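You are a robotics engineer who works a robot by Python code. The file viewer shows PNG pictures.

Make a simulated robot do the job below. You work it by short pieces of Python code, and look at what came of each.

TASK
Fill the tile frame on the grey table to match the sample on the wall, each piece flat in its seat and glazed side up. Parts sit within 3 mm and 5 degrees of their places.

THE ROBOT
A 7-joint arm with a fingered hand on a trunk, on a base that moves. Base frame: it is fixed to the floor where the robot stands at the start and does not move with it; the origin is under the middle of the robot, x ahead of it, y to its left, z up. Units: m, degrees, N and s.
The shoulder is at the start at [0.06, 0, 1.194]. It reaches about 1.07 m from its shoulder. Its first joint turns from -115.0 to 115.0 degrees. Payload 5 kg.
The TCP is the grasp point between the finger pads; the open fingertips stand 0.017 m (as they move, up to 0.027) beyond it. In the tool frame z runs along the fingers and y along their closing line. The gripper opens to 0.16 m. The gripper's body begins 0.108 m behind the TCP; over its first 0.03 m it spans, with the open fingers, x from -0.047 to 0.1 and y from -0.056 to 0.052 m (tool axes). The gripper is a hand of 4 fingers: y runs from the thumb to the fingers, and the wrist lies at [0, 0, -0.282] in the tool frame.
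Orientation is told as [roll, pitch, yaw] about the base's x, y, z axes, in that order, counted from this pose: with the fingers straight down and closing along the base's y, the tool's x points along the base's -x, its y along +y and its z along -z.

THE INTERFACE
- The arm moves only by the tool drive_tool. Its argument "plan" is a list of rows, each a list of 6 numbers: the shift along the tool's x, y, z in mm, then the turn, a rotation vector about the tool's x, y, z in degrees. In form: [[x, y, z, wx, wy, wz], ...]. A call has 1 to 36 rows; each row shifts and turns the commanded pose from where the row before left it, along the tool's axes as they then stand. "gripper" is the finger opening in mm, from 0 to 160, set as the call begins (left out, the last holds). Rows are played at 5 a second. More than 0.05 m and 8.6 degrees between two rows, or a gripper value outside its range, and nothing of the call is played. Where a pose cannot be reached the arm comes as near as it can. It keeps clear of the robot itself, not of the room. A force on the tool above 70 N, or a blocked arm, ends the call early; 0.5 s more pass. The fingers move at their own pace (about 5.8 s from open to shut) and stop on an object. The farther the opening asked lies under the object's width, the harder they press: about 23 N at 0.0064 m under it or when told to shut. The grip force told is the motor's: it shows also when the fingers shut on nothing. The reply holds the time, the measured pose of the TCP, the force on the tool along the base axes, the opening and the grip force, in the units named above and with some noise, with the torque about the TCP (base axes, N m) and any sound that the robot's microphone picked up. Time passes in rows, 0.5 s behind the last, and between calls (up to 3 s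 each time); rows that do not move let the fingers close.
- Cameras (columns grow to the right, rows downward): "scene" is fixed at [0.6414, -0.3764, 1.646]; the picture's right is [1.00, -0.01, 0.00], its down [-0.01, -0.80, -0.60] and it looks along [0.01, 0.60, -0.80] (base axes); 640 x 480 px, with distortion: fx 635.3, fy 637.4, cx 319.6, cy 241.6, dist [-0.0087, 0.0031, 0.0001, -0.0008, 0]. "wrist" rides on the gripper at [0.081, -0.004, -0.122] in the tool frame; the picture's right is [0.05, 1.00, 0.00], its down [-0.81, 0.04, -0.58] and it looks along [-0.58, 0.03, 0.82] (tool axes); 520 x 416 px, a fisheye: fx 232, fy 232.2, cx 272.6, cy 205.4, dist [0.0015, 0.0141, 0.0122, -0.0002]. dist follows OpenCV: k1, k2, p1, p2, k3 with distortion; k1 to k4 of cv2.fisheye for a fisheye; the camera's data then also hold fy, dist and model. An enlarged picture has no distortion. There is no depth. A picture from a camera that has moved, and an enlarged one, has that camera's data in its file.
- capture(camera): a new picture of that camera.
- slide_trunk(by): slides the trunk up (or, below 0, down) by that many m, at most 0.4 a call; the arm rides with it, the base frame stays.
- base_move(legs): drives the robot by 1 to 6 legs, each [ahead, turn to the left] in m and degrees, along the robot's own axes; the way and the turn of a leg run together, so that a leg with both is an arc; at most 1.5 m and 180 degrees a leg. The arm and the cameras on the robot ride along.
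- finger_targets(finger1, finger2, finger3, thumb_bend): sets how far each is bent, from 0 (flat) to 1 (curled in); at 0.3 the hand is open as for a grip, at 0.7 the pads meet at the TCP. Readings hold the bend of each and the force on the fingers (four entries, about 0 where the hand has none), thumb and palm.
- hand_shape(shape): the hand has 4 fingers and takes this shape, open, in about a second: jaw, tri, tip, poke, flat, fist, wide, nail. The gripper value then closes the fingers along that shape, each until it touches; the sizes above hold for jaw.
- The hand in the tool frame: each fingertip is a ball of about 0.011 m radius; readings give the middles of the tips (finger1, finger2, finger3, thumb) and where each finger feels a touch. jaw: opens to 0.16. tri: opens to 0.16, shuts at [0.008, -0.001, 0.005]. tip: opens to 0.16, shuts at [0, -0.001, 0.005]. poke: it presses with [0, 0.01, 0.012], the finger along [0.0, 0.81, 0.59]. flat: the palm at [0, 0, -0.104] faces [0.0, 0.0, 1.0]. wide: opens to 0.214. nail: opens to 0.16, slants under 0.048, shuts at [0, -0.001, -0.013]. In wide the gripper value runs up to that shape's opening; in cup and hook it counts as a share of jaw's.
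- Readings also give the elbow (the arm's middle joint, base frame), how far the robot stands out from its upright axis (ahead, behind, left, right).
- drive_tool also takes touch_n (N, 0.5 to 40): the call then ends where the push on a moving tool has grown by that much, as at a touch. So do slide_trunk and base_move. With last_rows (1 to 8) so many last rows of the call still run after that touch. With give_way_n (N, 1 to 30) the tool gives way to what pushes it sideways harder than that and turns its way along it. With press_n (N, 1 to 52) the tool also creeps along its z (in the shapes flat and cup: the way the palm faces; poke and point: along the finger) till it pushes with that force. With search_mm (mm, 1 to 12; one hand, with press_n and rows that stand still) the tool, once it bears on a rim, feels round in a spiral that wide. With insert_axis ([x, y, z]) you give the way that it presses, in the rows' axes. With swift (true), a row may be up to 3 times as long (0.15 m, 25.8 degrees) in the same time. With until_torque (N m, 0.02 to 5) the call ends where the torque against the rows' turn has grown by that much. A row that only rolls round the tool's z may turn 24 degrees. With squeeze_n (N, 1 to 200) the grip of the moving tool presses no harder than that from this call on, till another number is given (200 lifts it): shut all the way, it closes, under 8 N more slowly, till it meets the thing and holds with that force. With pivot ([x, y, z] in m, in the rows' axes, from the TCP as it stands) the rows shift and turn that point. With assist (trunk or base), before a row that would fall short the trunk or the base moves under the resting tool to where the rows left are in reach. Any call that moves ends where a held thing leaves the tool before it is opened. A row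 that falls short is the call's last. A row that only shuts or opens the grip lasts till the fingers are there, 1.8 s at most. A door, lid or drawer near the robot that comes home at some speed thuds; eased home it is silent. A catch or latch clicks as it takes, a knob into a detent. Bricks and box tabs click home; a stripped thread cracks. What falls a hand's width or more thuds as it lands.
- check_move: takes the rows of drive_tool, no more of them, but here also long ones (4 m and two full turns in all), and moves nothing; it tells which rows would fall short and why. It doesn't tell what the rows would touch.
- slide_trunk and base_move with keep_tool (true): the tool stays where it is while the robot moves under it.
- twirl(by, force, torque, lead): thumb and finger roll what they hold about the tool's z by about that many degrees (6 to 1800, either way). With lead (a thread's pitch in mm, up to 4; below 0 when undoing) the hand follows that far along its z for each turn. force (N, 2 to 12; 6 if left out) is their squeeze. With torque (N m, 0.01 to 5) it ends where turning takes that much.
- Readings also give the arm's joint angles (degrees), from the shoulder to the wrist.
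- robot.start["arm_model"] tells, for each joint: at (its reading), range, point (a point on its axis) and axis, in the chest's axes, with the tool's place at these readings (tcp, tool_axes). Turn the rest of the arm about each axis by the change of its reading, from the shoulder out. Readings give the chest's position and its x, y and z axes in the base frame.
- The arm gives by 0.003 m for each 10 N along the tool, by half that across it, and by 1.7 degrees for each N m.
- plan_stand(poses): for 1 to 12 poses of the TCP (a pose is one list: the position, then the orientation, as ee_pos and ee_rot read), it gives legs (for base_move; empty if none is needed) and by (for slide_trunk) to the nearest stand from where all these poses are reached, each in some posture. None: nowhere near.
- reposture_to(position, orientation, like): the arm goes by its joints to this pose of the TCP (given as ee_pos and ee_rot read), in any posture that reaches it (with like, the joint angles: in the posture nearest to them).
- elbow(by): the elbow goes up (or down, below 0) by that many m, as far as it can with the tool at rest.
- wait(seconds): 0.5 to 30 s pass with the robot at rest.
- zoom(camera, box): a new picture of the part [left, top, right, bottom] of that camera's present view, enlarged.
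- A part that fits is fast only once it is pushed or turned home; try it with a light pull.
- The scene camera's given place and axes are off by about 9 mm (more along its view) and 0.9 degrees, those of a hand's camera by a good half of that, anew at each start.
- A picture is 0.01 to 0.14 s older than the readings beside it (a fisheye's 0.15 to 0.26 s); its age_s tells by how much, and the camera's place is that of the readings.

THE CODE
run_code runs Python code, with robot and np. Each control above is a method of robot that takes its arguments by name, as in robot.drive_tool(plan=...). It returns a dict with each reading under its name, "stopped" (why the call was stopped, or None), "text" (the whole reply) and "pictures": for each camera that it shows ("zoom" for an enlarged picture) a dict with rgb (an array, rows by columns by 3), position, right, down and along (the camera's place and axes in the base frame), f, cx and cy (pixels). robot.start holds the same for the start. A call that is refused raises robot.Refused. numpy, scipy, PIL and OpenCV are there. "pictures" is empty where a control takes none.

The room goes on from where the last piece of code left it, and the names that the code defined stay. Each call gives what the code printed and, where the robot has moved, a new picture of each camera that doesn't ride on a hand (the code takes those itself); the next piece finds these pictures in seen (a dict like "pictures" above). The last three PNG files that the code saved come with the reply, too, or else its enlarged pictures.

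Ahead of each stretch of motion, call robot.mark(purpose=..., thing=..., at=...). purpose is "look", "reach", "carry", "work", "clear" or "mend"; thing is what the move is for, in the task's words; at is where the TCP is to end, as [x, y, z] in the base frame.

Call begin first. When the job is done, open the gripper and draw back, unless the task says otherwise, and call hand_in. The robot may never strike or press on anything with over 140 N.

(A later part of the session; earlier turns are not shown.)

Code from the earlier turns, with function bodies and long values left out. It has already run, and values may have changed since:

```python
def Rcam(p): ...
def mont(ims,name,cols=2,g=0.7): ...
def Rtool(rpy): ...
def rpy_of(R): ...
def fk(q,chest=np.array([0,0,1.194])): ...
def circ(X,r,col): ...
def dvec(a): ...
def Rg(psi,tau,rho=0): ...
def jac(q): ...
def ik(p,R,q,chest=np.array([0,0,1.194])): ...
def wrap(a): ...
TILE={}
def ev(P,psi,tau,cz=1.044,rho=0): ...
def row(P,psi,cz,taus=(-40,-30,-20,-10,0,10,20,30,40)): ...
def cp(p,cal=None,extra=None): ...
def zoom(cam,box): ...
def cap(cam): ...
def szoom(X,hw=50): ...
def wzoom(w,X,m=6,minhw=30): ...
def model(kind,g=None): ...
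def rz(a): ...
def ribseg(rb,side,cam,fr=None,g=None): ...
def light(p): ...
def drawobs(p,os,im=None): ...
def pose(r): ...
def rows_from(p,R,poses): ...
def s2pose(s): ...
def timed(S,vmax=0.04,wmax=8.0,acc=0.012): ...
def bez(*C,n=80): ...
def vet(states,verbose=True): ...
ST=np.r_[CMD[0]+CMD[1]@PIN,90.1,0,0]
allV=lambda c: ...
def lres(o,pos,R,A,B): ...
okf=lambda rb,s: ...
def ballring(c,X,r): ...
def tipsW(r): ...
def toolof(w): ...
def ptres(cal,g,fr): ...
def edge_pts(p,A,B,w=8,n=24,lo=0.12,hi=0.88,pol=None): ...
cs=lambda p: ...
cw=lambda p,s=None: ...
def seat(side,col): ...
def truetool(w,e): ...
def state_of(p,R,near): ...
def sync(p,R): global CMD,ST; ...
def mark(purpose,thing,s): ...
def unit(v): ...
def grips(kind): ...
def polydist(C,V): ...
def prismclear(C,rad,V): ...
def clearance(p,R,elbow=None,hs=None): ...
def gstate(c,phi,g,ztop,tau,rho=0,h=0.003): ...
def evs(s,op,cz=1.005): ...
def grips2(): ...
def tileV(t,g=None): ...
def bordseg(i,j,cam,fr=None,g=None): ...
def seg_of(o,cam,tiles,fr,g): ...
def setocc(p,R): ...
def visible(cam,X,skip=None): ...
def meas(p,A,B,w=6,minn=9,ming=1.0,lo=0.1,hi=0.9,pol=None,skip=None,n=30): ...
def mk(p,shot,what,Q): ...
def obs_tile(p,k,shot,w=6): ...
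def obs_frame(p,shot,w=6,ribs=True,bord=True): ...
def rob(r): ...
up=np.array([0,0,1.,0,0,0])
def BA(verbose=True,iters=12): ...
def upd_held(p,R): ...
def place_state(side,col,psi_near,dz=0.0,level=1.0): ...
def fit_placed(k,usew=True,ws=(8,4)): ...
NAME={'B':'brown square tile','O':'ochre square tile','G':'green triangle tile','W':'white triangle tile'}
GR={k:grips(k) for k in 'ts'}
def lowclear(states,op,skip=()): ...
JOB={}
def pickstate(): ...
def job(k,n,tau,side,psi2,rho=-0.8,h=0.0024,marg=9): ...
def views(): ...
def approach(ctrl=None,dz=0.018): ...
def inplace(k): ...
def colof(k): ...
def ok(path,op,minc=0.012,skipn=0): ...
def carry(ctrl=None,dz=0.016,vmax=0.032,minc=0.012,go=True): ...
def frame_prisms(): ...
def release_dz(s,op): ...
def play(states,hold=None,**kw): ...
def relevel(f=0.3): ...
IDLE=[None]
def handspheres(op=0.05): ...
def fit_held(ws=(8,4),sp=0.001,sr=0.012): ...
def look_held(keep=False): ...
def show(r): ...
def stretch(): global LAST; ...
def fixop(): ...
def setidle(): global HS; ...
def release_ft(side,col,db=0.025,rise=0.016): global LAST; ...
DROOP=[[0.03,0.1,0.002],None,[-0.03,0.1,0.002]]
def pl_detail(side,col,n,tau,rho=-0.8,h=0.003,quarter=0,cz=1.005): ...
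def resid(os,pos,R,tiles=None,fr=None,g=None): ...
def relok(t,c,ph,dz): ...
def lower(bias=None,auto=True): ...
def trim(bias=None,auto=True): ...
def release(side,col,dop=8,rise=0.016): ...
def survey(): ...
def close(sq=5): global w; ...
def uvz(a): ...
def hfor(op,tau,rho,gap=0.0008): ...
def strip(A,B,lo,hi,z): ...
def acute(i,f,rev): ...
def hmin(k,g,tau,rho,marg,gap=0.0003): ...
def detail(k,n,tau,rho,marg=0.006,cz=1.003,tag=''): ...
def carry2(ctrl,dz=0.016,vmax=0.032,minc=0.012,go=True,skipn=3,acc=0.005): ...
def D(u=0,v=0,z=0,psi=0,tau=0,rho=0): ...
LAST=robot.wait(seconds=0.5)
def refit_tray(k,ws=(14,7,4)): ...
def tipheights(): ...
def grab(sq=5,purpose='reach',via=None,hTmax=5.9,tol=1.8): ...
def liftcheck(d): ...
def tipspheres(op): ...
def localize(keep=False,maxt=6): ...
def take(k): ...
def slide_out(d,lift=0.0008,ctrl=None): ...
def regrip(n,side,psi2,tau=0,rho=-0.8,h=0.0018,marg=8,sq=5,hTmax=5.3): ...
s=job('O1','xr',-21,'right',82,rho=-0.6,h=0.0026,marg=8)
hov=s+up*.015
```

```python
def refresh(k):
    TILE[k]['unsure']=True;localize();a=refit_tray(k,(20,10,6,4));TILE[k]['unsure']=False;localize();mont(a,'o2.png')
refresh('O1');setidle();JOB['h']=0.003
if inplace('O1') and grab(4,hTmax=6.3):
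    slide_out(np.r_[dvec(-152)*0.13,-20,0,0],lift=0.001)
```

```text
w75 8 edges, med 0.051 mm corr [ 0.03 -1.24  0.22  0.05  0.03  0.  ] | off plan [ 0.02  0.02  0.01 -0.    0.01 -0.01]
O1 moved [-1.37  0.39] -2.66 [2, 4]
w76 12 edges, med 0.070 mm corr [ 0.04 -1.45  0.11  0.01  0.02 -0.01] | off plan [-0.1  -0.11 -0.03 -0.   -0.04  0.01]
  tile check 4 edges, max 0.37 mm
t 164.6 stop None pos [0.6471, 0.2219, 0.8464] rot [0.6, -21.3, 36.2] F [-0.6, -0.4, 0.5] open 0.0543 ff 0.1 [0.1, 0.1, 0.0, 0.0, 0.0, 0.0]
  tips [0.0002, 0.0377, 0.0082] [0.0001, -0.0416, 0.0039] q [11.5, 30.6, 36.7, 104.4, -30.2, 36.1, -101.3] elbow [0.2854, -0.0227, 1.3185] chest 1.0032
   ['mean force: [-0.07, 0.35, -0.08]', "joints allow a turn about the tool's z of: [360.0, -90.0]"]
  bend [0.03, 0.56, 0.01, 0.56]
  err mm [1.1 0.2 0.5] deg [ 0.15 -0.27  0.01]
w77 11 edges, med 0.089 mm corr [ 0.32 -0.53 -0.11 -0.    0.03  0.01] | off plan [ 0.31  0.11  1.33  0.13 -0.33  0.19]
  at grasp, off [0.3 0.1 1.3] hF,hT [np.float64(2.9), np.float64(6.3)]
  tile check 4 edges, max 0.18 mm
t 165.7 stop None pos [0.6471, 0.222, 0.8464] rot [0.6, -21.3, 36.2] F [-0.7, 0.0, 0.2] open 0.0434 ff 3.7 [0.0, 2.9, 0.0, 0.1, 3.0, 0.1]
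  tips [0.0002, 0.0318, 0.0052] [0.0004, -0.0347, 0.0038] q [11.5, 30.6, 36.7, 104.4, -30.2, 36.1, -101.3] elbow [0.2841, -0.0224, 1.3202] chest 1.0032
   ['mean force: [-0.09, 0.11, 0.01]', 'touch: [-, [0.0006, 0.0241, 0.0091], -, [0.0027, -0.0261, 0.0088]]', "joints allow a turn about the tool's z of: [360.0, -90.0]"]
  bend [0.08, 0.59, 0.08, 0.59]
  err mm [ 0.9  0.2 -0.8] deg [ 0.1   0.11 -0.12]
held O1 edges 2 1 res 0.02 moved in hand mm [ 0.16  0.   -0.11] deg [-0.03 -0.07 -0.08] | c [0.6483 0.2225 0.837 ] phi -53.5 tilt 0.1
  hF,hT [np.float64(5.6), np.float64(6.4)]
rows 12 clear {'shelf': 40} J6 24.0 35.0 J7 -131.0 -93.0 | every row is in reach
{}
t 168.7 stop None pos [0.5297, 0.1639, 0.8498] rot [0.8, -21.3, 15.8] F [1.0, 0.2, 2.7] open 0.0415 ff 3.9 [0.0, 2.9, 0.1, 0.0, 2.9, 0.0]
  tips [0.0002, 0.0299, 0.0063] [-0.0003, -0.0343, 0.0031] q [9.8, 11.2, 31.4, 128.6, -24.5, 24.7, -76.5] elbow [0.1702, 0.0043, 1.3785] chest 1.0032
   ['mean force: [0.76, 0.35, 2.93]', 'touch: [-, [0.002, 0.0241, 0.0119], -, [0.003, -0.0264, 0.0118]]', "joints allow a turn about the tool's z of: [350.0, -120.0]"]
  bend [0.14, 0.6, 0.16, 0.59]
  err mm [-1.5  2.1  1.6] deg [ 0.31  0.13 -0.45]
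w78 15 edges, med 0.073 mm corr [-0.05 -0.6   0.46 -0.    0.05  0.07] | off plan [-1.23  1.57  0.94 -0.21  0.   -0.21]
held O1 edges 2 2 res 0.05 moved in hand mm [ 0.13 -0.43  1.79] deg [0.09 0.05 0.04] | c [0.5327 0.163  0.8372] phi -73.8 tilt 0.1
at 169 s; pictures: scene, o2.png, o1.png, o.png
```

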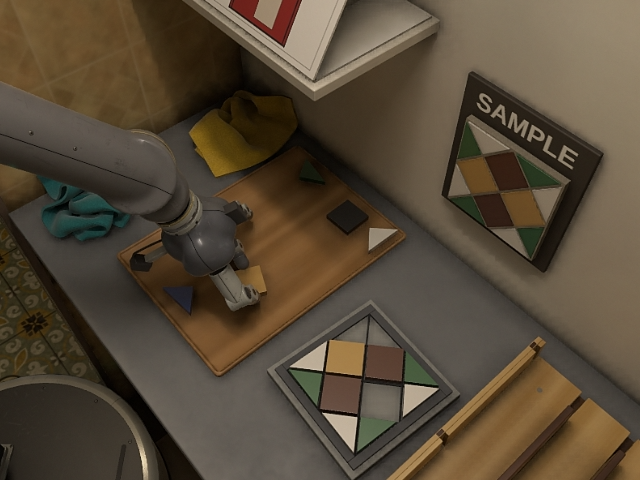

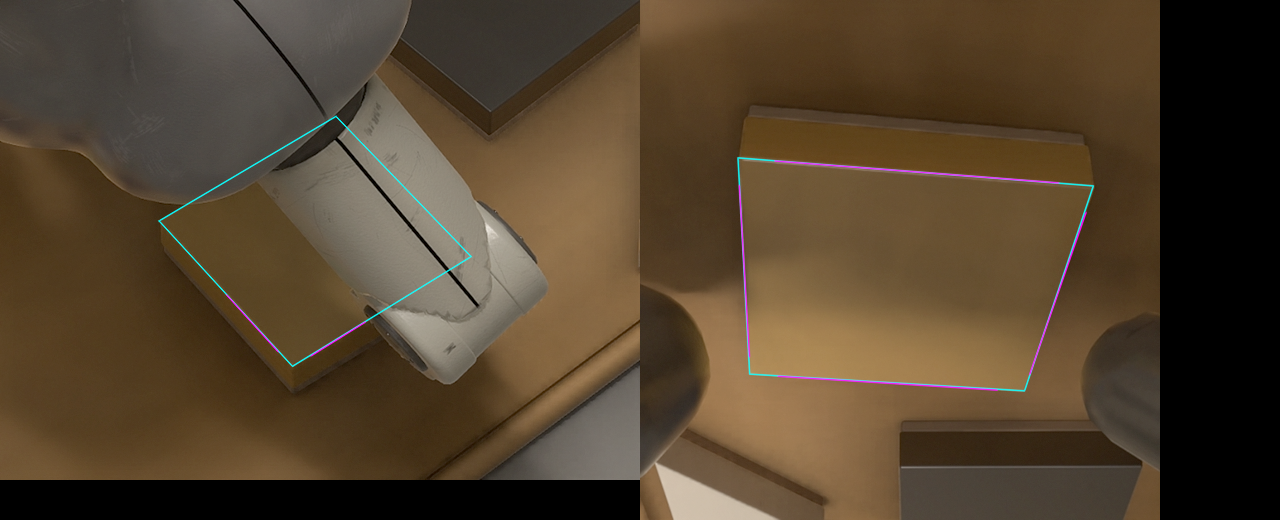

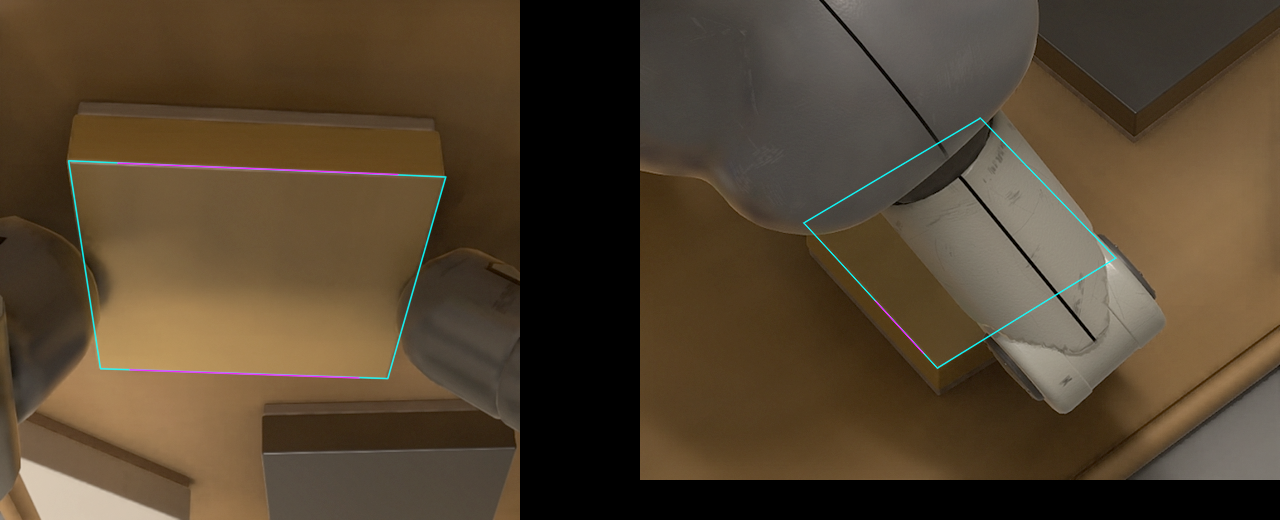

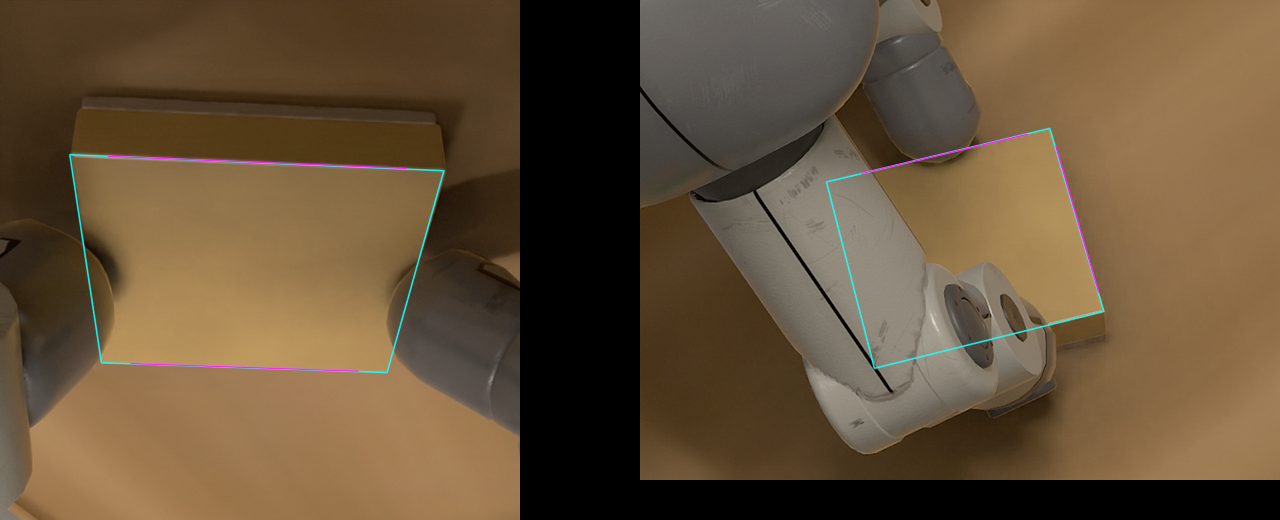

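```python
if regrip('xr','right',82,h=0.0024):
    print(tipheights());IDLE[0]=DROOP
    carry2(lambda hov:[ST+D(z=.03),ST+D(0,-.04,.045),hov+D(z=.025)],dz=0.021,acc=0.006)
```

```text
pick [  0.5326   0.1632   0.8393 106.2129   0.      -0.8   ] op 56.1 clear {'O1': np.float64(3.1)}
rows 9 clear {'shelf': 48} J6 24.0 58.0 J7 -105.0 -93.0 | every row is in reach
t 172.0 stop None pos [0.5324, 0.1627, 0.8459] rot [0.7, 0.3, 16.1] F [-0.7, -0.3, 0.5] open 0.0563 ff 0.1 [0.0, 0.0, 0.0, 0.0, 0.0, 0.0]
  tips [-0.0005, 0.0395, 0.0059] [-0.0004, -0.0402, 0.0043] q [7.3, 23.9, 31.2, 109.2, -30.8, 59.8, -91.0] elbow [0.2491, -0.0011, 1.342] chest 1.0032
   ['mean force: [-0.29, -0.22, 0.06]', "joints allow a turn about the tool's z of: [360.0, -100.0]"]
  bend [0.01, 0.56, 0.02, 0.56]
  err mm [ 0.1 -0.9  0.1] deg [-0.18  0.26 -0.11]
w79 9 edges, med 0.063 mm corr [ 1.62 -0.89  0.55  0.02  0.03 -0.03] | off plan [ 0.37 -0.07 -1.32 -0.03  0.35  0.16]
O1 moved [0.42 0.04] -0.22 [2, 4]
w80 13 edges, med 0.042 mm corr [ 1.62 -0.96  0.24  0.04  0.06 -0.08] | off plan [-0.28 -0.04  0.19  0.05  0.02  0.01]
  at grasp, off [-0.3 -0.1 -1.1] [0.2 0.4 0.2] hF,hT [np.float64(2.3), np.float64(3.0)]
t 173.3 stop None pos [0.5324, 0.1627, 0.846] rot [0.6, 0.2, 16.1] F [0.0, 0.0, 0.1] open 0.0446 ff 4.6 [0.0, 4.8, 0.0, 0.0, 5.0, 0.0]
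  tips [0.0002, 0.0331, 0.0068] [0.0001, -0.0347, 0.004] q [7.3, 23.9, 31.2, 109.2, -30.8, 59.8, -90.9] elbow [0.2491, -0.0011, 1.342] chest 1.0032
   ['mean force: [-0.27, -0.13, 0.35]', 'touch: [-, [-0.0006, 0.0254, 0.008], -, [-0.0011, -0.0258, 0.0072]]', "joints allow a turn about the tool's z of: [360.0, -100.0]"]
  bend [0.11, 0.59, 0.11, 0.59]
  err mm [-0.  -0.8  1.3] deg [ 0.01 -0.17 -0.14]
held O1 edges 4 2 res 0.14 moved in hand mm [0.62 0.27 0.2 ] deg [-0.01  0.05 -0.04] | c [0.5325 0.1631 0.8367] phi -74.0 tilt 0.0
[np.float64(1.5), np.float64(3.6)]
hover [ 0.7233 -0.0311  0.8696 81.9748  0.2823 -0.5771]
[[  0.   -0.1   2.8 106.2   0.3  -0.6]
 [  0.1  -2.7  10.8 106.2   0.3  -0.6]
 [  0.5 -12.9  20.3 105.6   0.3  -0.6]
 [  1.4 -31.   28.  104.4   0.3  -0.6]
 [  2.8 -55.6  34.1 102.5   0.3  -0.6]
 [  4.7 -85.2  38.7 100.    0.3  -0.6]]
rows 15 clear {'shelf': 34, 'rack': 44} J6 59.0 81.0 J7 -111.0 -105.0 | every row is in reach
  tiles {}
t 176.9 stop None pos [0.7219, -0.0321, 0.8782] rot [0.8, 0.5, -8.1] F [-0.3, -0.8, -1.1] open 0.0444 ff 4.8 [0.0, 4.7, 0.0, 0.0, 4.5, 0.1]
  tips [0.0002, 0.0331, 0.0068] [0.0001, -0.0347, 0.004] q [14.6, 42.8, 19.5, 70.4, -36.7, 82.2, -100.8] elbow [0.3452, -0.0601, 1.2626] chest 1.0032
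   ['mean force: [-0.01, 0.34, -0.83]', 'touch: [-, [0.0003, 0.0249, 0.008], -, [-0.0006, -0.0249, 0.007]]', "joints allow a turn about the tool's z of: [360.0, -80.0]"]
  bend [0.21, 0.59, 0.23, 0.59]
  err mm [-1.3 -1.5  2.1] deg [ 0.25  0.18 -0.08]
w81 58 edges, med 0.111 mm corr [-0.71 -0.4   0.11  0.12 -0.01  0.06] | off plan [-0.53 -1.29 -0.3   0.13  0.26 -0.17]
held O1 edges 4 1 res 0.07 moved in hand mm [ 0.37  0.19 -0.09] deg [0.03 0.06 0.  ] | c [ 0.7223 -0.0321  0.8677] phi -98.1 tilt 0.3
seat (array([ 0.7232, -0.031 ,  0.8355]), np.float64(-8.232843591491534))
at 177 s; pictures: scene, o1.png, o.png
```

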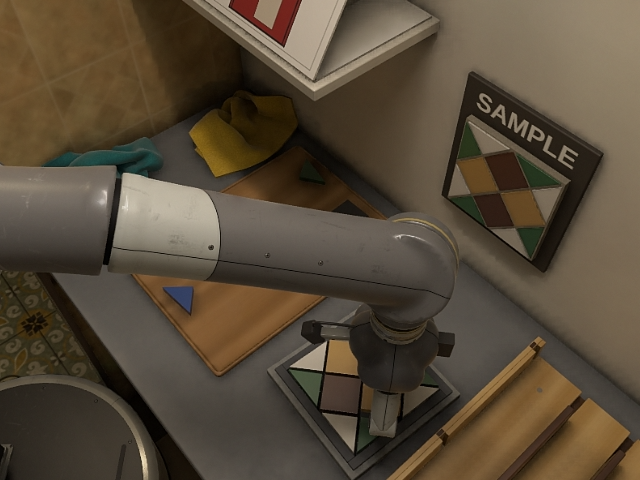

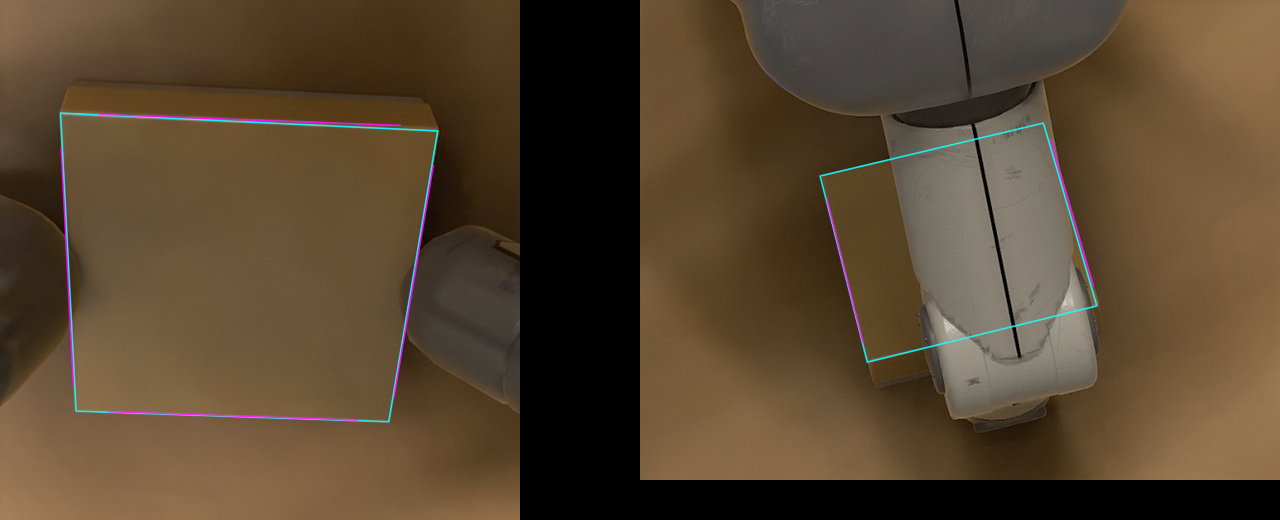

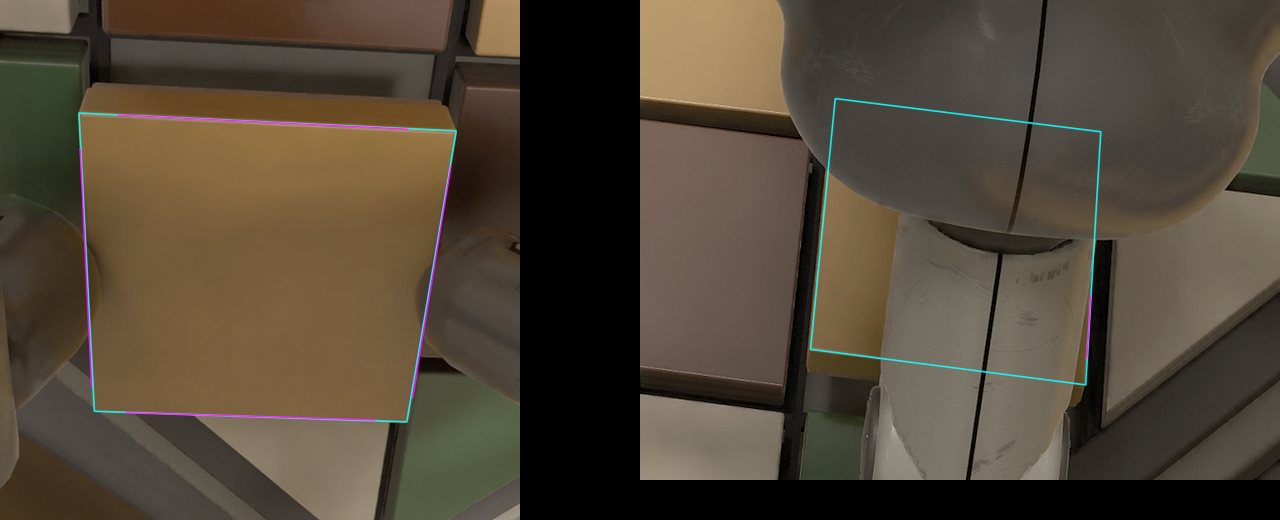

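```python
lower()
```

```text
release dz 11.5 mm
t 178.3 stop None pos [0.7236, -0.0307, 0.8667] rot [0.8, 0.0, -8.5] F [0.9, 0.0, 2.9] open 0.0444 ff 4.9 [0.0, 4.8, 0.0, 0.0, 6.7, 0.0]
  tips [0.0002, 0.0331, 0.0068] [0.0001, -0.0347, 0.004] q [14.5, 43.0, 19.4, 71.5, -36.2, 80.0, -99.2] elbow [0.3453, -0.0587, 1.2608] chest 1.0033
   ['mean force: [0.04, 0.26, 0.85]', 'touch: [-, [-0.0001, 0.0254, 0.0084], -, [0.0002, -0.0294, 0.011]]', "joints allow a turn about the tool's z of: [360.0, -80.0]"]
  bend [0.21, 0.59, 0.23, 0.59]
  err mm [0.1 0.2 0.2] deg [ 0.16 -0.25 -0.48]
w82 58 edges, med 0.108 mm corr [-0.27 -0.12 -0.04  0.01  0.06  0.02] | off plan [-0.18 -0.16  0.72 -0.39 -0.21 -0.08]
held O1 edges 4 1 res 0.08 moved in hand mm [-0.03  0.05 -0.  ] deg [-0.03  0.05 -0.  ] | c [ 0.723  -0.0311  0.8592] phi -98.6 tilt 0.2
  from seat centre [-0.13 -0.11  0.73] turn -0.39 toward edges [0.28 0.3 ]
t 180.7 stop None pos [0.7239, -0.0298, 0.8836] rot [0.8, 0.0, -8.5] F [0.2, 0.1, -1.2] open 0.0531 ff 0.0 [0.1, 0.1, 0.1, 0.0, 0.0, 0.0]
  tips [0.0002, 0.0383, 0.0074] [0.0002, -0.0395, 0.0038] q [14.4, 42.3, 19.4, 70.3, -36.7, 82.3, -100.3] elbow [0.343, -0.0601, 1.2632] chest 1.0032
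   ['mean force: [0.12, -0.09, 0.06]', "joints allow a turn about the tool's z of: [360.0, -80.0]"]
  bend [0.02, 0.57, 0.02, 0.57]
  err mm [0.6 1.2 0.4] deg [ 0.11 -0.03 -0.09]
w83 70 edges, med 0.094 mm corr [-0.97 -0.37  0.46  0.04 -0.04 -0.02] | off plan [ 0.8   0.09 -0.32  0.06 -0.02 -0.05]
seated O1 ('right', 'O') edges [2, 4] off mm [ 0.2  -0.23  0.17] turn -0.1 tilt 0.0
at 181 s; pictures: scene, o.png
```

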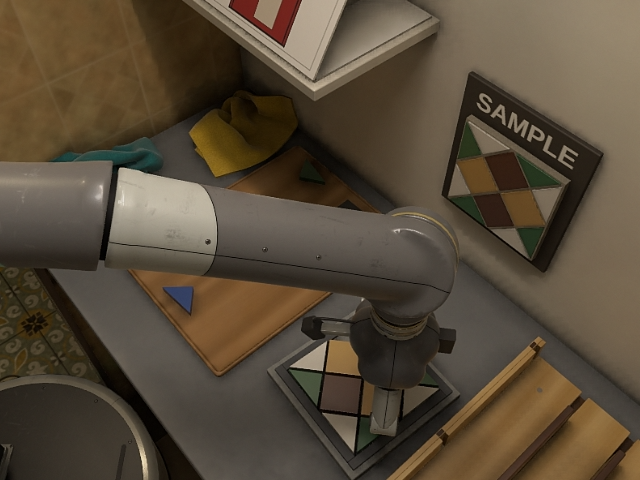

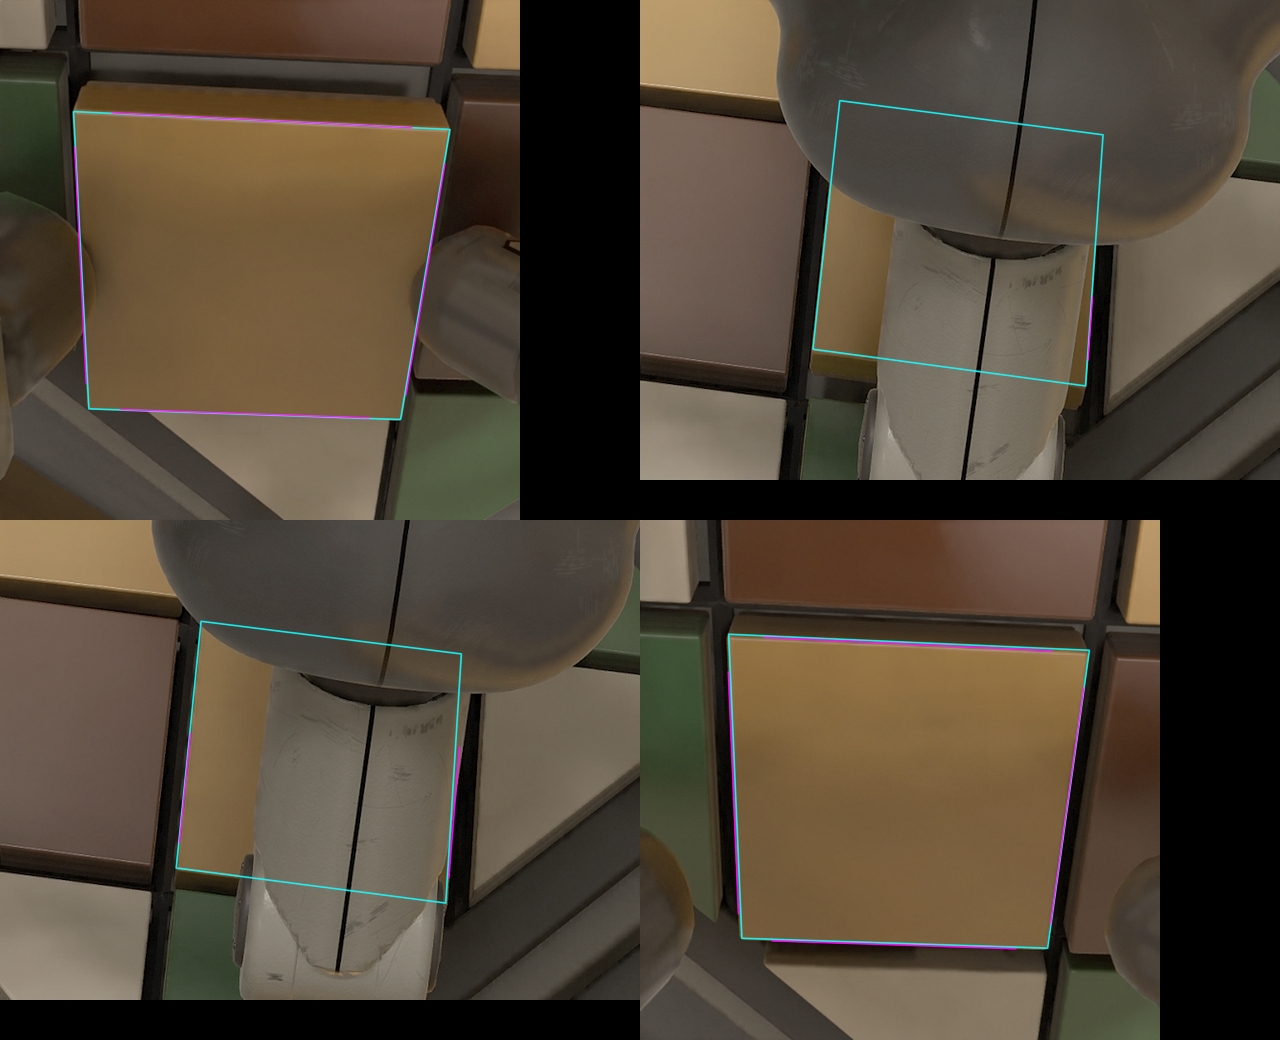

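```python
s_=cap('scene');mont([s_['rgb']],'o.png')
```

```text
at 181 s; pictures: o.png
```

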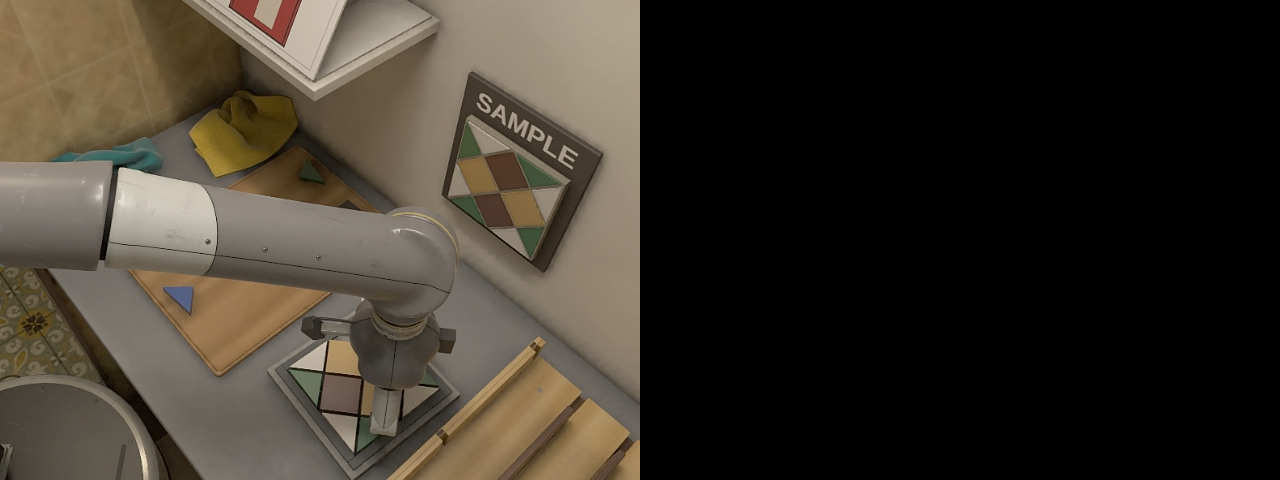

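```python
gG=acute(2,0.48,False);print(gG,GR['t']['a2'])
for cz in(1.003,0.92,0.88):
    for tau in(28,30,32,35):
        for rho in(0,1.0):
            detail('G4',gG,tau,rho,marg=0.006,cz=cz,tag='cz%.2f'%cz)
gW=acute(1,0.30,True);print(gW)
for cz in(0.92,0.88):
    for tau in(30,32,34):
        detail('W4',gW,tau,-1,marg=0.006,cz=cz,tag='cz%.2f'%cz)
for cz in(0.92,0.88):
    for n in('a2','vr','v'): pl_detail('left','G',n,0,cz=cz)
    for n in('a1r',gW,'w2','v'): pl_detail('far','W',n,0,cz=cz)
setidle()
print(robot.start['arm_model'])
```

```text
{'P': array([0.0003, 0.0095, 0.    ]), 'off': np.float64(-112.96858694815903), 'op': np.float64(0.04935773783610445)} {'P': array([-0.0005,  0.0105,  0.    ]), 'off': np.float64(-115.4887704408811), 'op': np.float64(0.04843368496961152)}
G4 cz1.00 psi -83 tau 28 rho 0.0: {'wall': 33, 'shel': 2, 'yell': 42, 'yelf': 28} j36,136 h 4.1 hF 4.2 hT 5.9 
G4 cz1.00 psi -83 tau 28 rho 1.0: {'wall': 34, 'shel': 4, 'yell': 43, 'yelf': 28} j35,136 h 3.5 hF 2.9 hT 6.0 
G4 cz1.00 psi -83 tau 30 rho 0.0: {'wall': 34, 'shel': 9, 'yell': 40, 'yelf': 27} j34,142 h 4.0 hF 4.1 hT 5.7 
G4 cz1.00 psi -83 tau 30 rho 1.0: {'wall': 34, 'shel': 10, 'yell': 41, 'yelf': 28} j33,142 h 3.8 hF 3.2 hT 6.2 
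G4 cz1.00 psi -83 tau 32 rho 0.0: {'wall': 34, 'shel': 15, 'yell': 39, 'yelf': 27} j32,148 h 4.7 hF 4.8 hT 6.4 
G4 cz1.00 psi -83 tau 32 rho 1.0: {'wall': 34, 'shel': 17, 'yell': 40, 'yelf': 28} j31,148 h 4.0 hF 3.4 hT 6.4 
G4 cz1.00 psi -83 tau 35 rho 0.0: {'wall': 34, 'shel': 26, 'yell': 37, 'yelf': 27} j30,157 h 4.7 hF 4.8 hT 6.4 
G4 cz1.00 psi -83 tau 35 rho 1.0: {'wall': 34, 'shel': 28, 'yell': 38, 'yelf': 27} j28,158 h 3.9 hF 3.3 hT 6.3 
G4 cz0.92 psi -83 tau 28 rho 0.0: {'wall': 33, 'shel': 11, 'yell': 42, 'yelf': 28} j47,126 h 4.1 hF 4.2 hT 5.9 
G4 cz0.92 psi -83 tau 28 rho 1.0: {'wall': 34, 'shel': 12, 'yell': 43, 'yelf': 28} j45,126 h 3.5 hF 2.9 hT 6.0 
G4 cz0.92 psi -83 tau 30 rho 0.0: {'wall': 34, 'shel': 17, 'yell': 40, 'yelf': 27} j44,130 h 4.0 hF 4.1 hT 5.7 
G4 cz0.92 psi -83 tau 30 rho 1.0: {'wall': 34, 'shel': 18, 'yell': 41, 'yelf': 28} j43,130 h 3.8 hF 3.2 hT 6.2 
G4 cz0.92 psi -83 tau 32 rho 0.0: {'wall': 34, 'shel': 23, 'yell': 39, 'yelf': 27} j42,135 h 4.7 hF 4.8 hT 6.4 
G4 cz0.92 psi -83 tau 32 rho 1.0: {'wall': 34, 'shel': 25, 'yell': 40, 'yelf': 28} j41,135 h 4.0 hF 3.4 hT 6.4 
G4 cz0.92 psi -83 tau 35 rho 0.0: {'wall': 34, 'shel': 34, 'yell': 37, 'yelf': 27} j39,142 h 4.7 hF 4.8 hT 6.4 
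G4 cz0.92 psi -83 tau 35 rho 1.0: {'wall': 34, 'shel': 36, 'yell': 38, 'yelf': 27} j37,142 h 3.9 hF 3.3 hT 6.3 
G4 cz0.88 psi -83 tau 28 rho 0.0: {'wall': 33, 'shel': 15, 'yell': 42, 'yelf': 28} j52,122 h 4.1 hF 4.2 hT 5.9 
G4 cz0.88 psi -83 tau 28 rho 1.0: {'wall': 34, 'shel': 16, 'yell': 43, 'yelf': 28} j51,122 h 3.5 hF 2.9 hT 6.0 
G4 cz0.88 psi -83 tau 30 rho 0.0: {'wall': 34, 'shel': 21, 'yell': 40, 'yelf': 27} j49,126 h 4.0 hF 4.1 hT 5.7 
G4 cz0.88 psi -83 tau 30 rho 1.0: {'wall': 34, 'shel': 22, 'yell': 41, 'yelf': 28} j48,126 h 3.8 hF 3.2 hT 6.2 
G4 cz0.88 psi -83 tau 32 rho 0.0: {'wall': 34, 'shel': 27, 'yell': 39, 'yelf': 27} j47,129 h 4.7 hF 4.8 hT 6.4 
G4 cz0.88 psi -83 tau 32 rho 1.0: {'wall': 34, 'shel': 29, 'yell': 40, 'yelf': 28} j46,130 h 4.0 hF 3.4 hT 6.4 
G4 cz0.88 psi -83 tau 35 rho 0.0: {'wall': 34, 'shel': 38, 'yell': 37, 'yelf': 27} j44,136 h 4.7 hF 4.8 hT 6.4 
G4 cz0.88 psi -83 tau 35 rho 1.0: {'wall': 34, 'shel': 39, 'yell': 38, 'yelf': 27} j42,136 h 3.9 hF 3.3 hT 6.3 
{'P': array([-0.0017, -0.0128,  0.    ]), 'off': np.float64(-59.00553070127281), 'op': np.float64(0.04681323367048083)}
W4 cz0.92 psi -108 tau 30 rho -1.0: {'wall': 35, 'shel': 10, 'samp': 55} j55,139 h 4.2 hF 5.0 hT 5.3 
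W4 cz0.92 psi -108 tau 32 rho -1.0: {'wall': 36, 'shel': 15} j53,143 h 4.2 hF 5.0 hT 5.2 
W4 cz0.92 psi -108 tau 34 rho -1.0: {'wall': 37, 'shel': 20} j51,146 h 4.2 hF 5.0 hT 5.2 K(4.9,68.0)
W4 cz0.88 psi -108 tau 30 rho -1.0: {'wall': 35, 'shel': 16, 'samp': 55} j60,134 h 4.2 hF 5.0 hT 5.3 
W4 cz0.88 psi -108 tau 32 rho -1.0: {'wall': 36, 'shel': 21} j58,138 h 4.2 hF 5.0 hT 5.2 
W4 cz0.88 psi -108 tau 34 rho -1.0: {'wall': 37, 'shel': 26} j56,141 h 4.2 hF 5.0 hT 5.2 K(4.9,68.0)
left G a2 psi 11 tau 0: shelf 66 / shelf 63 / shelf 66  q4 73 q6 87 q7 -32 err 0.0002 dz 0.01025 (0.01025)
left G vr psi -53 tau 0: rack 61 / shelf 59 / rack 39  q4 70 q6 90 q7 32 err 0.0000 dz 0.00925 (0.00925)
left G v psi 126 tau 0: shelf 67 / shelf 65 / shelf 67  q4 69 q6 91 q7 -149 err 0.0000 dz 0.01 (0.01)
far W a1r psi -27 tau 0: rack 27 / rack 27 / rack 7  q4 59 q6 95 q7 2 err 0.0001 dz 0.00925 (0.00925)
far W  psi -22 tau 0: rack 27 / rack 27 / rack 7  q4 59 q6 95 q7 -2 err 0.0001 dz 0.00925 (0.00925)
far W w2 psi 13 tau 0: shelf 63 / shelf 61 / shelf 63  q4 62 q6 93 q7 -36 err 0.0000 dz 0.0025 (0.0025)
far W v psi 36 tau 0: shelf 71 / shelf 69 / shelf 71  q4 62 q6 93 q7 -60 err 0.0000 dz 0.01025 (0.01025)
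left G a2 psi 11 tau 0: shelf 67 / shelf 64 / shelf 67  q4 69 q6 94 q7 -34 err 0.0000 dz 0.01025 (0.01025)
left G vr psi -53 tau 0: rack 61 / shelf 59 / rack 39  q4 65 q6 97 q7 29 err 0.0001 dz 0.00925 (0.00925)
left G v psi 126 tau 0: shelf 68 / shelf 65 / shelf 68  q4 64 q6 98 q7 -152 err 0.0001 dz 0.01 (0.01)
far W a1r psi -27 tau 0: rack 27 / rack 27 / rack 7  q4 53 q6 103 q7 0 err 0.0001 dz 0.00925 (0.00925)
far W  psi -22 tau 0: rack 27 / rack 27 / rack 7  q4 54 q6 102 q7 -5 err 0.0001 dz 0.00925 (0.00925)
far W w2 psi 13 tau 0: shelf 64 / shelf 61 / shelf 64  q4 57 q6 101 q7 -39 err 0.0001 dz 0.0025 (0.0025)
far W v psi 36 tau 0: shelf 72 / shelf 69 / sample 72  q4 57 q6 101 q7 -63 err 0.0001 dz 0.01025 (0.01025)
{'at': [25.81, 15.46, -3.18, 107.96, -17.03, 66.38, -137.55], 'range': [[-112.0, 112.0], [-18.0, 155.0], [-147.0, 147.0], [2.0, 147.0], [-164.0, 164.0], [-164.0, 164.0], [-172.0, 172.0]], 'point': [[0.06, 0.0, -0.1], [0.06, 0.0, 0.0], [0.0878, -0.0135, 0.1119], [0.1861, -0.0634, 0.3624], [0.2969, -0.1251, 0.3262], [0.4913, -0.2348, 0.1791], [0.4913, -0.2348, 0.1091]], 'axis': [[0.0, 0.0, -1.0], [0.4354, 0.9002, 0.0], [0.2399, -0.116, 0.9638], [0.4829, 0.8756, -0.0148], [0.7272, -0.4104, -0.5503], [0.6398, 0.5843, -0.4992], [0.0009, 0.0006, -1.0]], 'slides': [False, False, False, False, False, False, False], 'tcp': [0.4915, -0.2347, -0.1026], 'tool_axes': [[-1.0, 0.0007, -0.0009], [0.0007, 1.0, 0.0006], [0.0009, 0.0006, -1.0]]}
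at 181 s; pictures: none, as the robot has not moved
```

```python
setidle()
sG=job('G4',gG,31,'left',12,rho=0.5,h=0.0041,marg=6);JOB['psi']=-83;sG=pickstate();print(sG)
STG=np.r_[0.600,0.290,0.882,sG[3],32,0]
path=timed(bez(ST,ST+np.r_[-0.01,0.01,0.035,-5,0,0],np.r_[0.62,0.08,0.905,-30,18,0],np.r_[0.592,0.22,0.89,-75,30,0],STG,n=160),vmax=0.04,acc=0.01)
print(path.round(3));print(ok(path,0.055))
```

```text
pick [  0.6237   0.4      0.841  -83.2739  31.       0.5   ] op 55.4 clear {'G4': np.float64(2.8)}
[  0.6237   0.4      0.841  -83.2739  31.       0.5   ]
[[  0.723  -0.03    0.88   80.73    0.06   -0.727]
 [  0.72   -0.026   0.885  77.873   0.43   -0.712]
 [  0.715  -0.021   0.889  73.122   1.139  -0.686]
 [  0.708  -0.013   0.892  66.48    2.196  -0.647]
 [  0.701  -0.004   0.895  58.898   3.453  -0.602]
 [  0.694   0.005   0.897  51.323   4.745  -0.558]
 [  0.688   0.015   0.899  43.752   6.063  -0.515]
 [  0.681   0.025   0.899  36.187   7.405  -0.472]
 [  0.674   0.035   0.9    28.626   8.768  -0.43 ]
 [  0.668   0.046   0.9    21.07   10.152  -0.389]
 [  0.662   0.057   0.901  13.518  11.555  -0.349]
 [  0.655   0.068   0.901   5.971  12.979  -0.311]
 [  0.649   0.08    0.9    -1.571  14.423  -0.273]
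 [  0.643   0.093   0.9    -9.109  15.887  -0.237]
 [  0.637   0.106   0.899 -16.641  17.374  -0.202]
 [  0.632   0.12    0.898 -24.168  18.884  -0.169]
 [  0.626   0.134   0.897 -31.689  20.419  -0.137]
 [  0.621   0.15    0.896 -39.204  21.981  -0.107]
 [  0.615   0.166   0.895 -46.711  23.574  -0.08 ]
 [  0.61    0.184   0.893 -54.211  25.201  -0.055]
 [  0.606   0.204   0.891 -61.701  26.869  -0.034]
 [  0.602   0.226   0.889 -69.179  28.586  -0.016]
 [  0.6     0.25    0.886 -75.71   30.139  -0.005]
 [  0.599   0.271   0.884 -80.353  31.277  -0.001]
 [  0.6     0.285   0.883 -82.669  31.852  -0.   ]
 [  0.6     0.29    0.882 -83.274  32.      0.   ]]
rows 26 clear {'shelf': 41, 'rack': 45} J6 23.0 87.0 J7 -109.0 142.0 | every row is in reach
  tiles {}
True
at 181 s; pictures: scene
```

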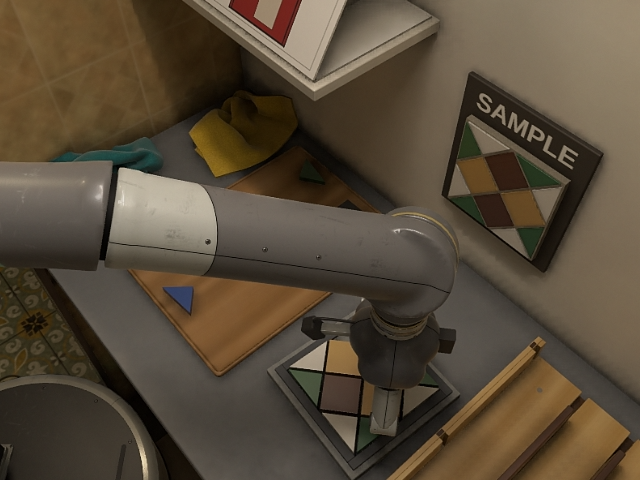

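```python
mark('reach',NAME['G'],sG);play(path,gripper=JOB['op']);setidle();localize()
z=survey();refresh('G4');mont([z['rgb']]+views(),'o.png');print(LAST['text'])
```

```text
t 186.5 stop None pos [0.5957, 0.2913, 0.8852] rot [0.2, 32.0, -173.2] F [-0.9, -0.1, 0.1] open 0.0547 ff 0.1 [0.0, 0.0, 0.0, 0.0, 0.0, 0.0]
  tips [0.0007, 0.0383, 0.0061] [0.0002, -0.0395, 0.0038] q [-54.4, 19.2, -22.1, 114.1, -27.8, 24.3, 130.8] elbow [0.1668, 0.1242, 1.3561] chest 1.003
   ['mean force: [0.45, 0.25, 0.2]', "joints allow a turn about the tool's z of: [130.0, -330.0]"]
  bend [0.02, 0.56, 0.01, 0.56]
  err mm [-1.1  2.2 -2.4] deg [-0.17 -0.02 -0.03]
w84 10 edges, med 0.037 mm corr [ 0.75 -0.09  0.65 -0.    0.02  0.04] | off plan [ 0.5   1.15 -0.76 -0.02 -0.1  -0.25]
frame 14 edges, max 0.08 mm
seated B1 ('near', 'B') edges [4] off mm [-0.27  0.08 -0.36] turn -0.3 tilt 0.6
seated W1 ('right', 'W') edges [3] off mm [ 0.79  0.19 -0.01] turn -0.0 tilt 0.1
seated G1 ('far', 'G') edges [3] off mm [-0.14  0.03 -0.17] turn -0.1 tilt 0.7
seated G2 ('right', 'G') edges [3] off mm [ 0.38  0.38 -0.22] turn -0.3 tilt 0.8
seated W2 ('left', 'W') edges [3] off mm [ 0.49  0.14 -0.04] turn 0.2 tilt 0.1
seated G3 ('near', 'G') edges [3] off mm [ 0.02  0.37 -0.19] turn -0.8 tilt 0.8
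seated B2 ('far', 'B') edges [4] off mm [ 0.78 -0.55 -0.11] turn -0.0 tilt 0.1
seated W3 ('near', 'W') edges [3] off mm [ 0.08 -0.91  0.04] turn -0.1 tilt 0.2
seated O2 ('left', 'O') edges [4] off mm [-0.07 -0.11  0.08] turn 0.6 tilt 0.2
seated O1 ('right', 'O') edges [4] off mm [ 0.19 -0.34  0.09] turn -0.1 tilt 0.0
w85 7 edges, med 0.022 mm corr [ 0.81  0.14  0.32 -0.01  0.01 -0.  ] | off plan [-0.23 -0.06  0.34  0.04 -0.01  0.01]
G4 moved [-0.11  0.15] 0.05 [3, 3]
w86 10 edges, med 0.053 mm corr [ 0.74 -0.06  0.63 -0.    0.03  0.03] | off plan [ 0.2   0.05 -0.32 -0.03  0.01 -0.02]
t: 186.5
ee_pos: [0.5957, 0.2913, 0.8852]
ee_rot: [0.2, 32.0, -173.2]
wrist_force: [-0.9, -0.1, 0.1]
mean force: [0.45, 0.25, 0.2]
wrist_torque: [0.01, 0.02, -0.02]
opening: 0.0547
finger_force: 0.1
shape: tip
bend: [0.02, 0.56, 0.01, 0.56]
finger forces: [0.0, 0.0, 0.0, 0.0, 0.0, 0.0]
fingertips: [[0.0307, 0.1246, -0.0156], [0.0007, 0.0383, 0.0061], [-0.03, 0.1243, -0.0146], [0.0002, -0.0395, 0.0038]]
joint angles: [-54.4, 19.2, -22.1, 114.1, -27.8, 24.3, 130.8]
elbow: [0.1668, 0.1242, 1.3561]
joints allow a turn about the tool's z of: [130.0, -330.0]
trunk travel left (down, up): [-0.613, 0.377]
robot x, y, heading: [0.0024, -0.0001, 0.1]
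stands out: [0.645, 0.302, 0.377, 0.345]
chest position: [-0.0007, 0.0007, 1.003]
chest axes: [[1.0, 0.0, 0.0], [0.0, 1.0, -0.0001], [0.0, 0.0001, 1.0]]
at 187 s; pictures: scene, o2.png, o.png
```

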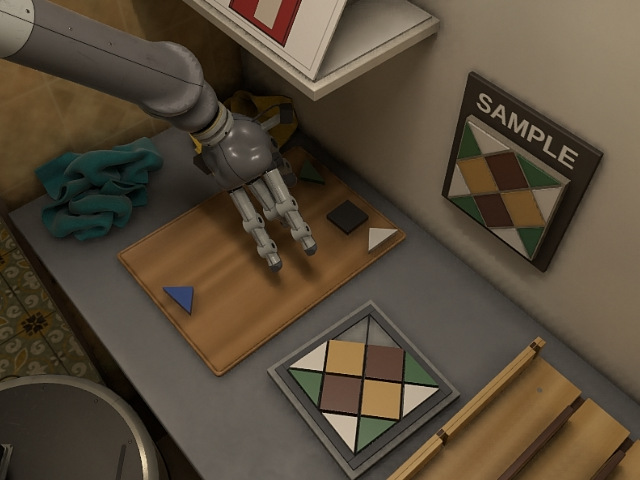

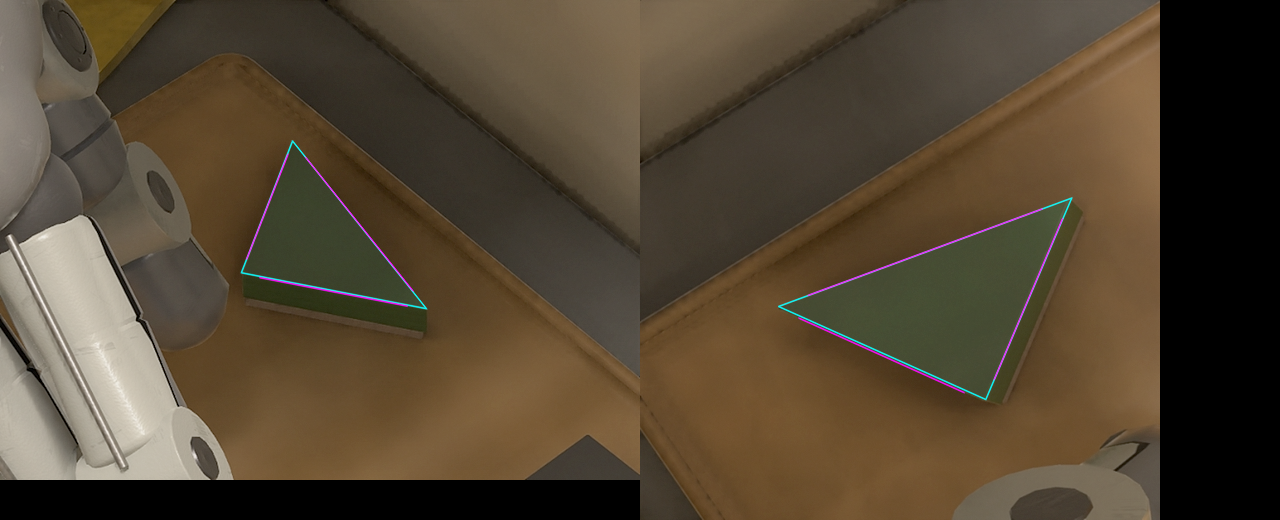

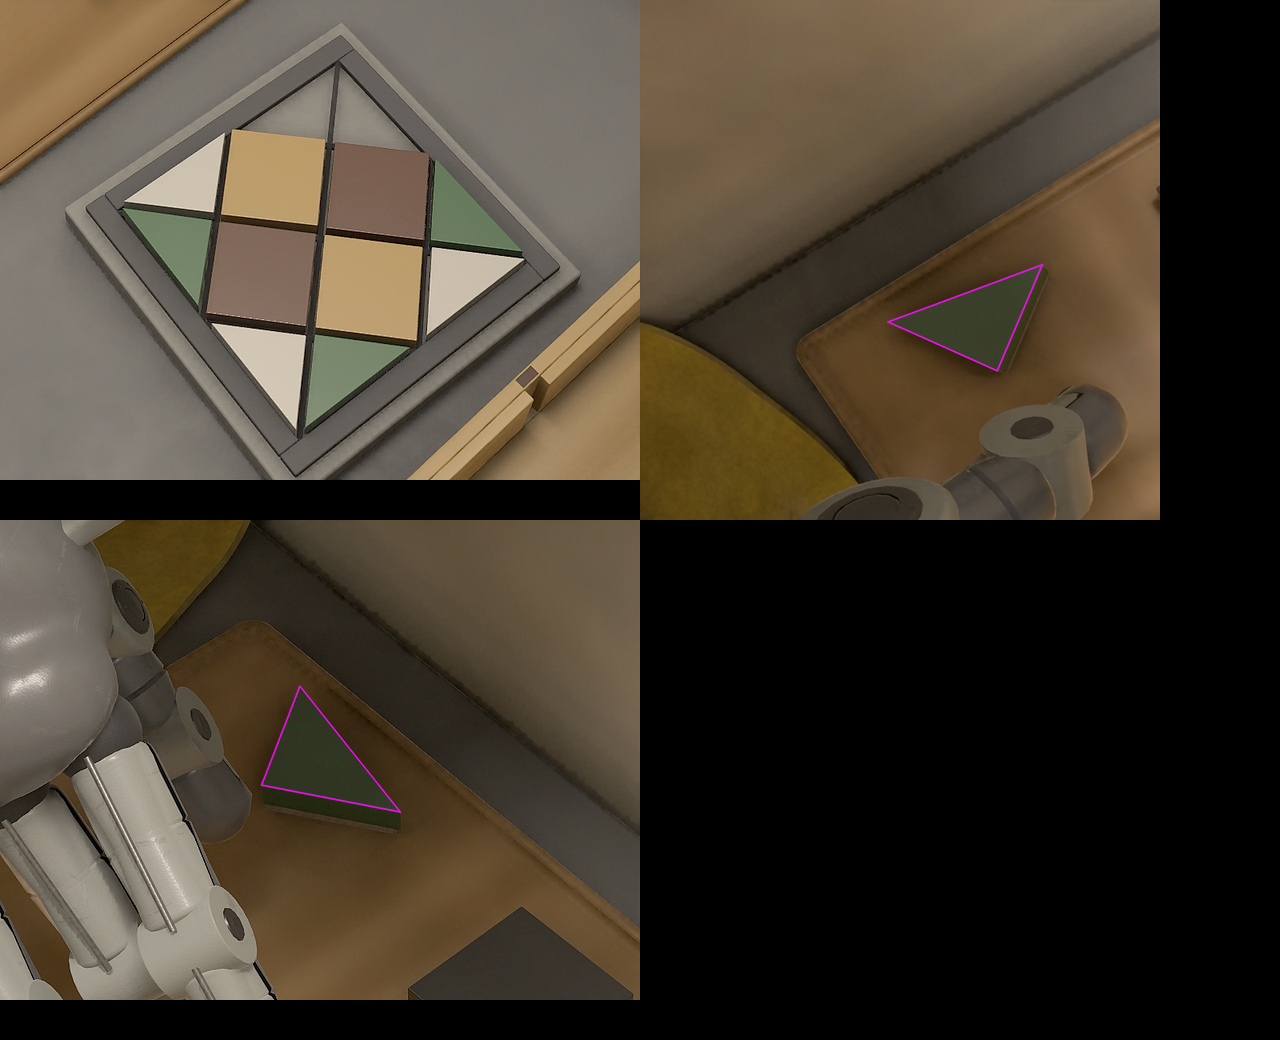

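```python
mark('reach',NAME['G'],pickstate())
LAST=robot.slide_trunk(by=-0.11,keep_tool=True);print(LAST['text'])
setidle();localize();print(ST)
hov=pickstate()+up*0.015
path=timed(bez(ST,ST+np.r_[0.008,0.035,-0.010,0,0,0],hov+np.r_[-0.004,-0.018,0.004,0,1,0],hov),vmax=0.025,acc=0.008);print(path.round(4));print(ok(path,JOB['op']/1000))
```

```text
t: 188.8
ee_pos: [0.596, 0.2903, 0.8874]
ee_rot: [0.2, 32.0, -173.2]
wrist_force: [0.3, 0.2, 0.4]
wrist_torque: [-0.03, -0.02, 0.0]
opening: 0.0547
finger_force: 0.0
shape: tip
bend: [0.02, 0.56, 0.01, 0.56]
finger forces: [0.0, 0.0, 0.1, 0.1, 0.1, 0.0]
fingertips: [[0.0307, 0.1246, -0.0156], [0.0007, 0.0383, 0.0061], [-0.03, 0.1243, -0.0146], [0.0002, -0.0395, 0.0038]]
joint angles: [-53.6, 10.7, -20.6, 107.0, -29.0, 41.5, 119.1]
elbow: [0.1386, 0.0785, 1.271]
trunk travel left (down, up): [-0.503, 0.487]
robot x, y, heading: [0.0024, -0.0001, 0.1]
stands out: [0.645, 0.302, 0.377, 0.345]
chest position: [-0.0006, 0.0006, 0.8953]
chest axes: [[1.0, 0.0, -0.0001], [0.0, 1.0, -0.0001], [0.0001, 0.0001, 1.0]]
w87 10 edges, med 0.062 mm corr [ 0.48  0.95  0.55 -0.02  0.03 -0.01] | off plan [-0.07 -0.2   0.33  0.03  0.02 -0.  ]
[  0.6004   0.2909   0.8816 -83.2566  31.9196  -0.2583]
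[[  0.6012   0.2945   0.8806 -83.2565  31.9198  -0.2558]
 [  0.6036   0.3051   0.8777 -83.2554  31.9211  -0.225 ]
 [  0.6074   0.3229   0.8733 -83.2514  31.9141  -0.1209]
 [  0.6121   0.3454   0.868  -83.2445  31.8639   0.0613]
 [  0.6168   0.3678   0.863  -83.2367  31.7221   0.2683]
 [  0.6205   0.3858   0.8591 -83.2307  31.4685   0.4254]
 [  0.6228   0.3966   0.8568 -83.2281  31.1661   0.4923]
 [  0.6236   0.4002   0.856  -83.2279  31.       0.5   ]]
rows 8 clear {'wall': 34, 'shelf': 11, 'yellow': 47, 'yelflat': 36} J6 43.0 48.0 J7 123.0 128.0 | every row is in reach
  tiles {}
False
at 189 s; pictures: scene, 927_zoom.png, 928_zoom.png, 929_zoom.png
```

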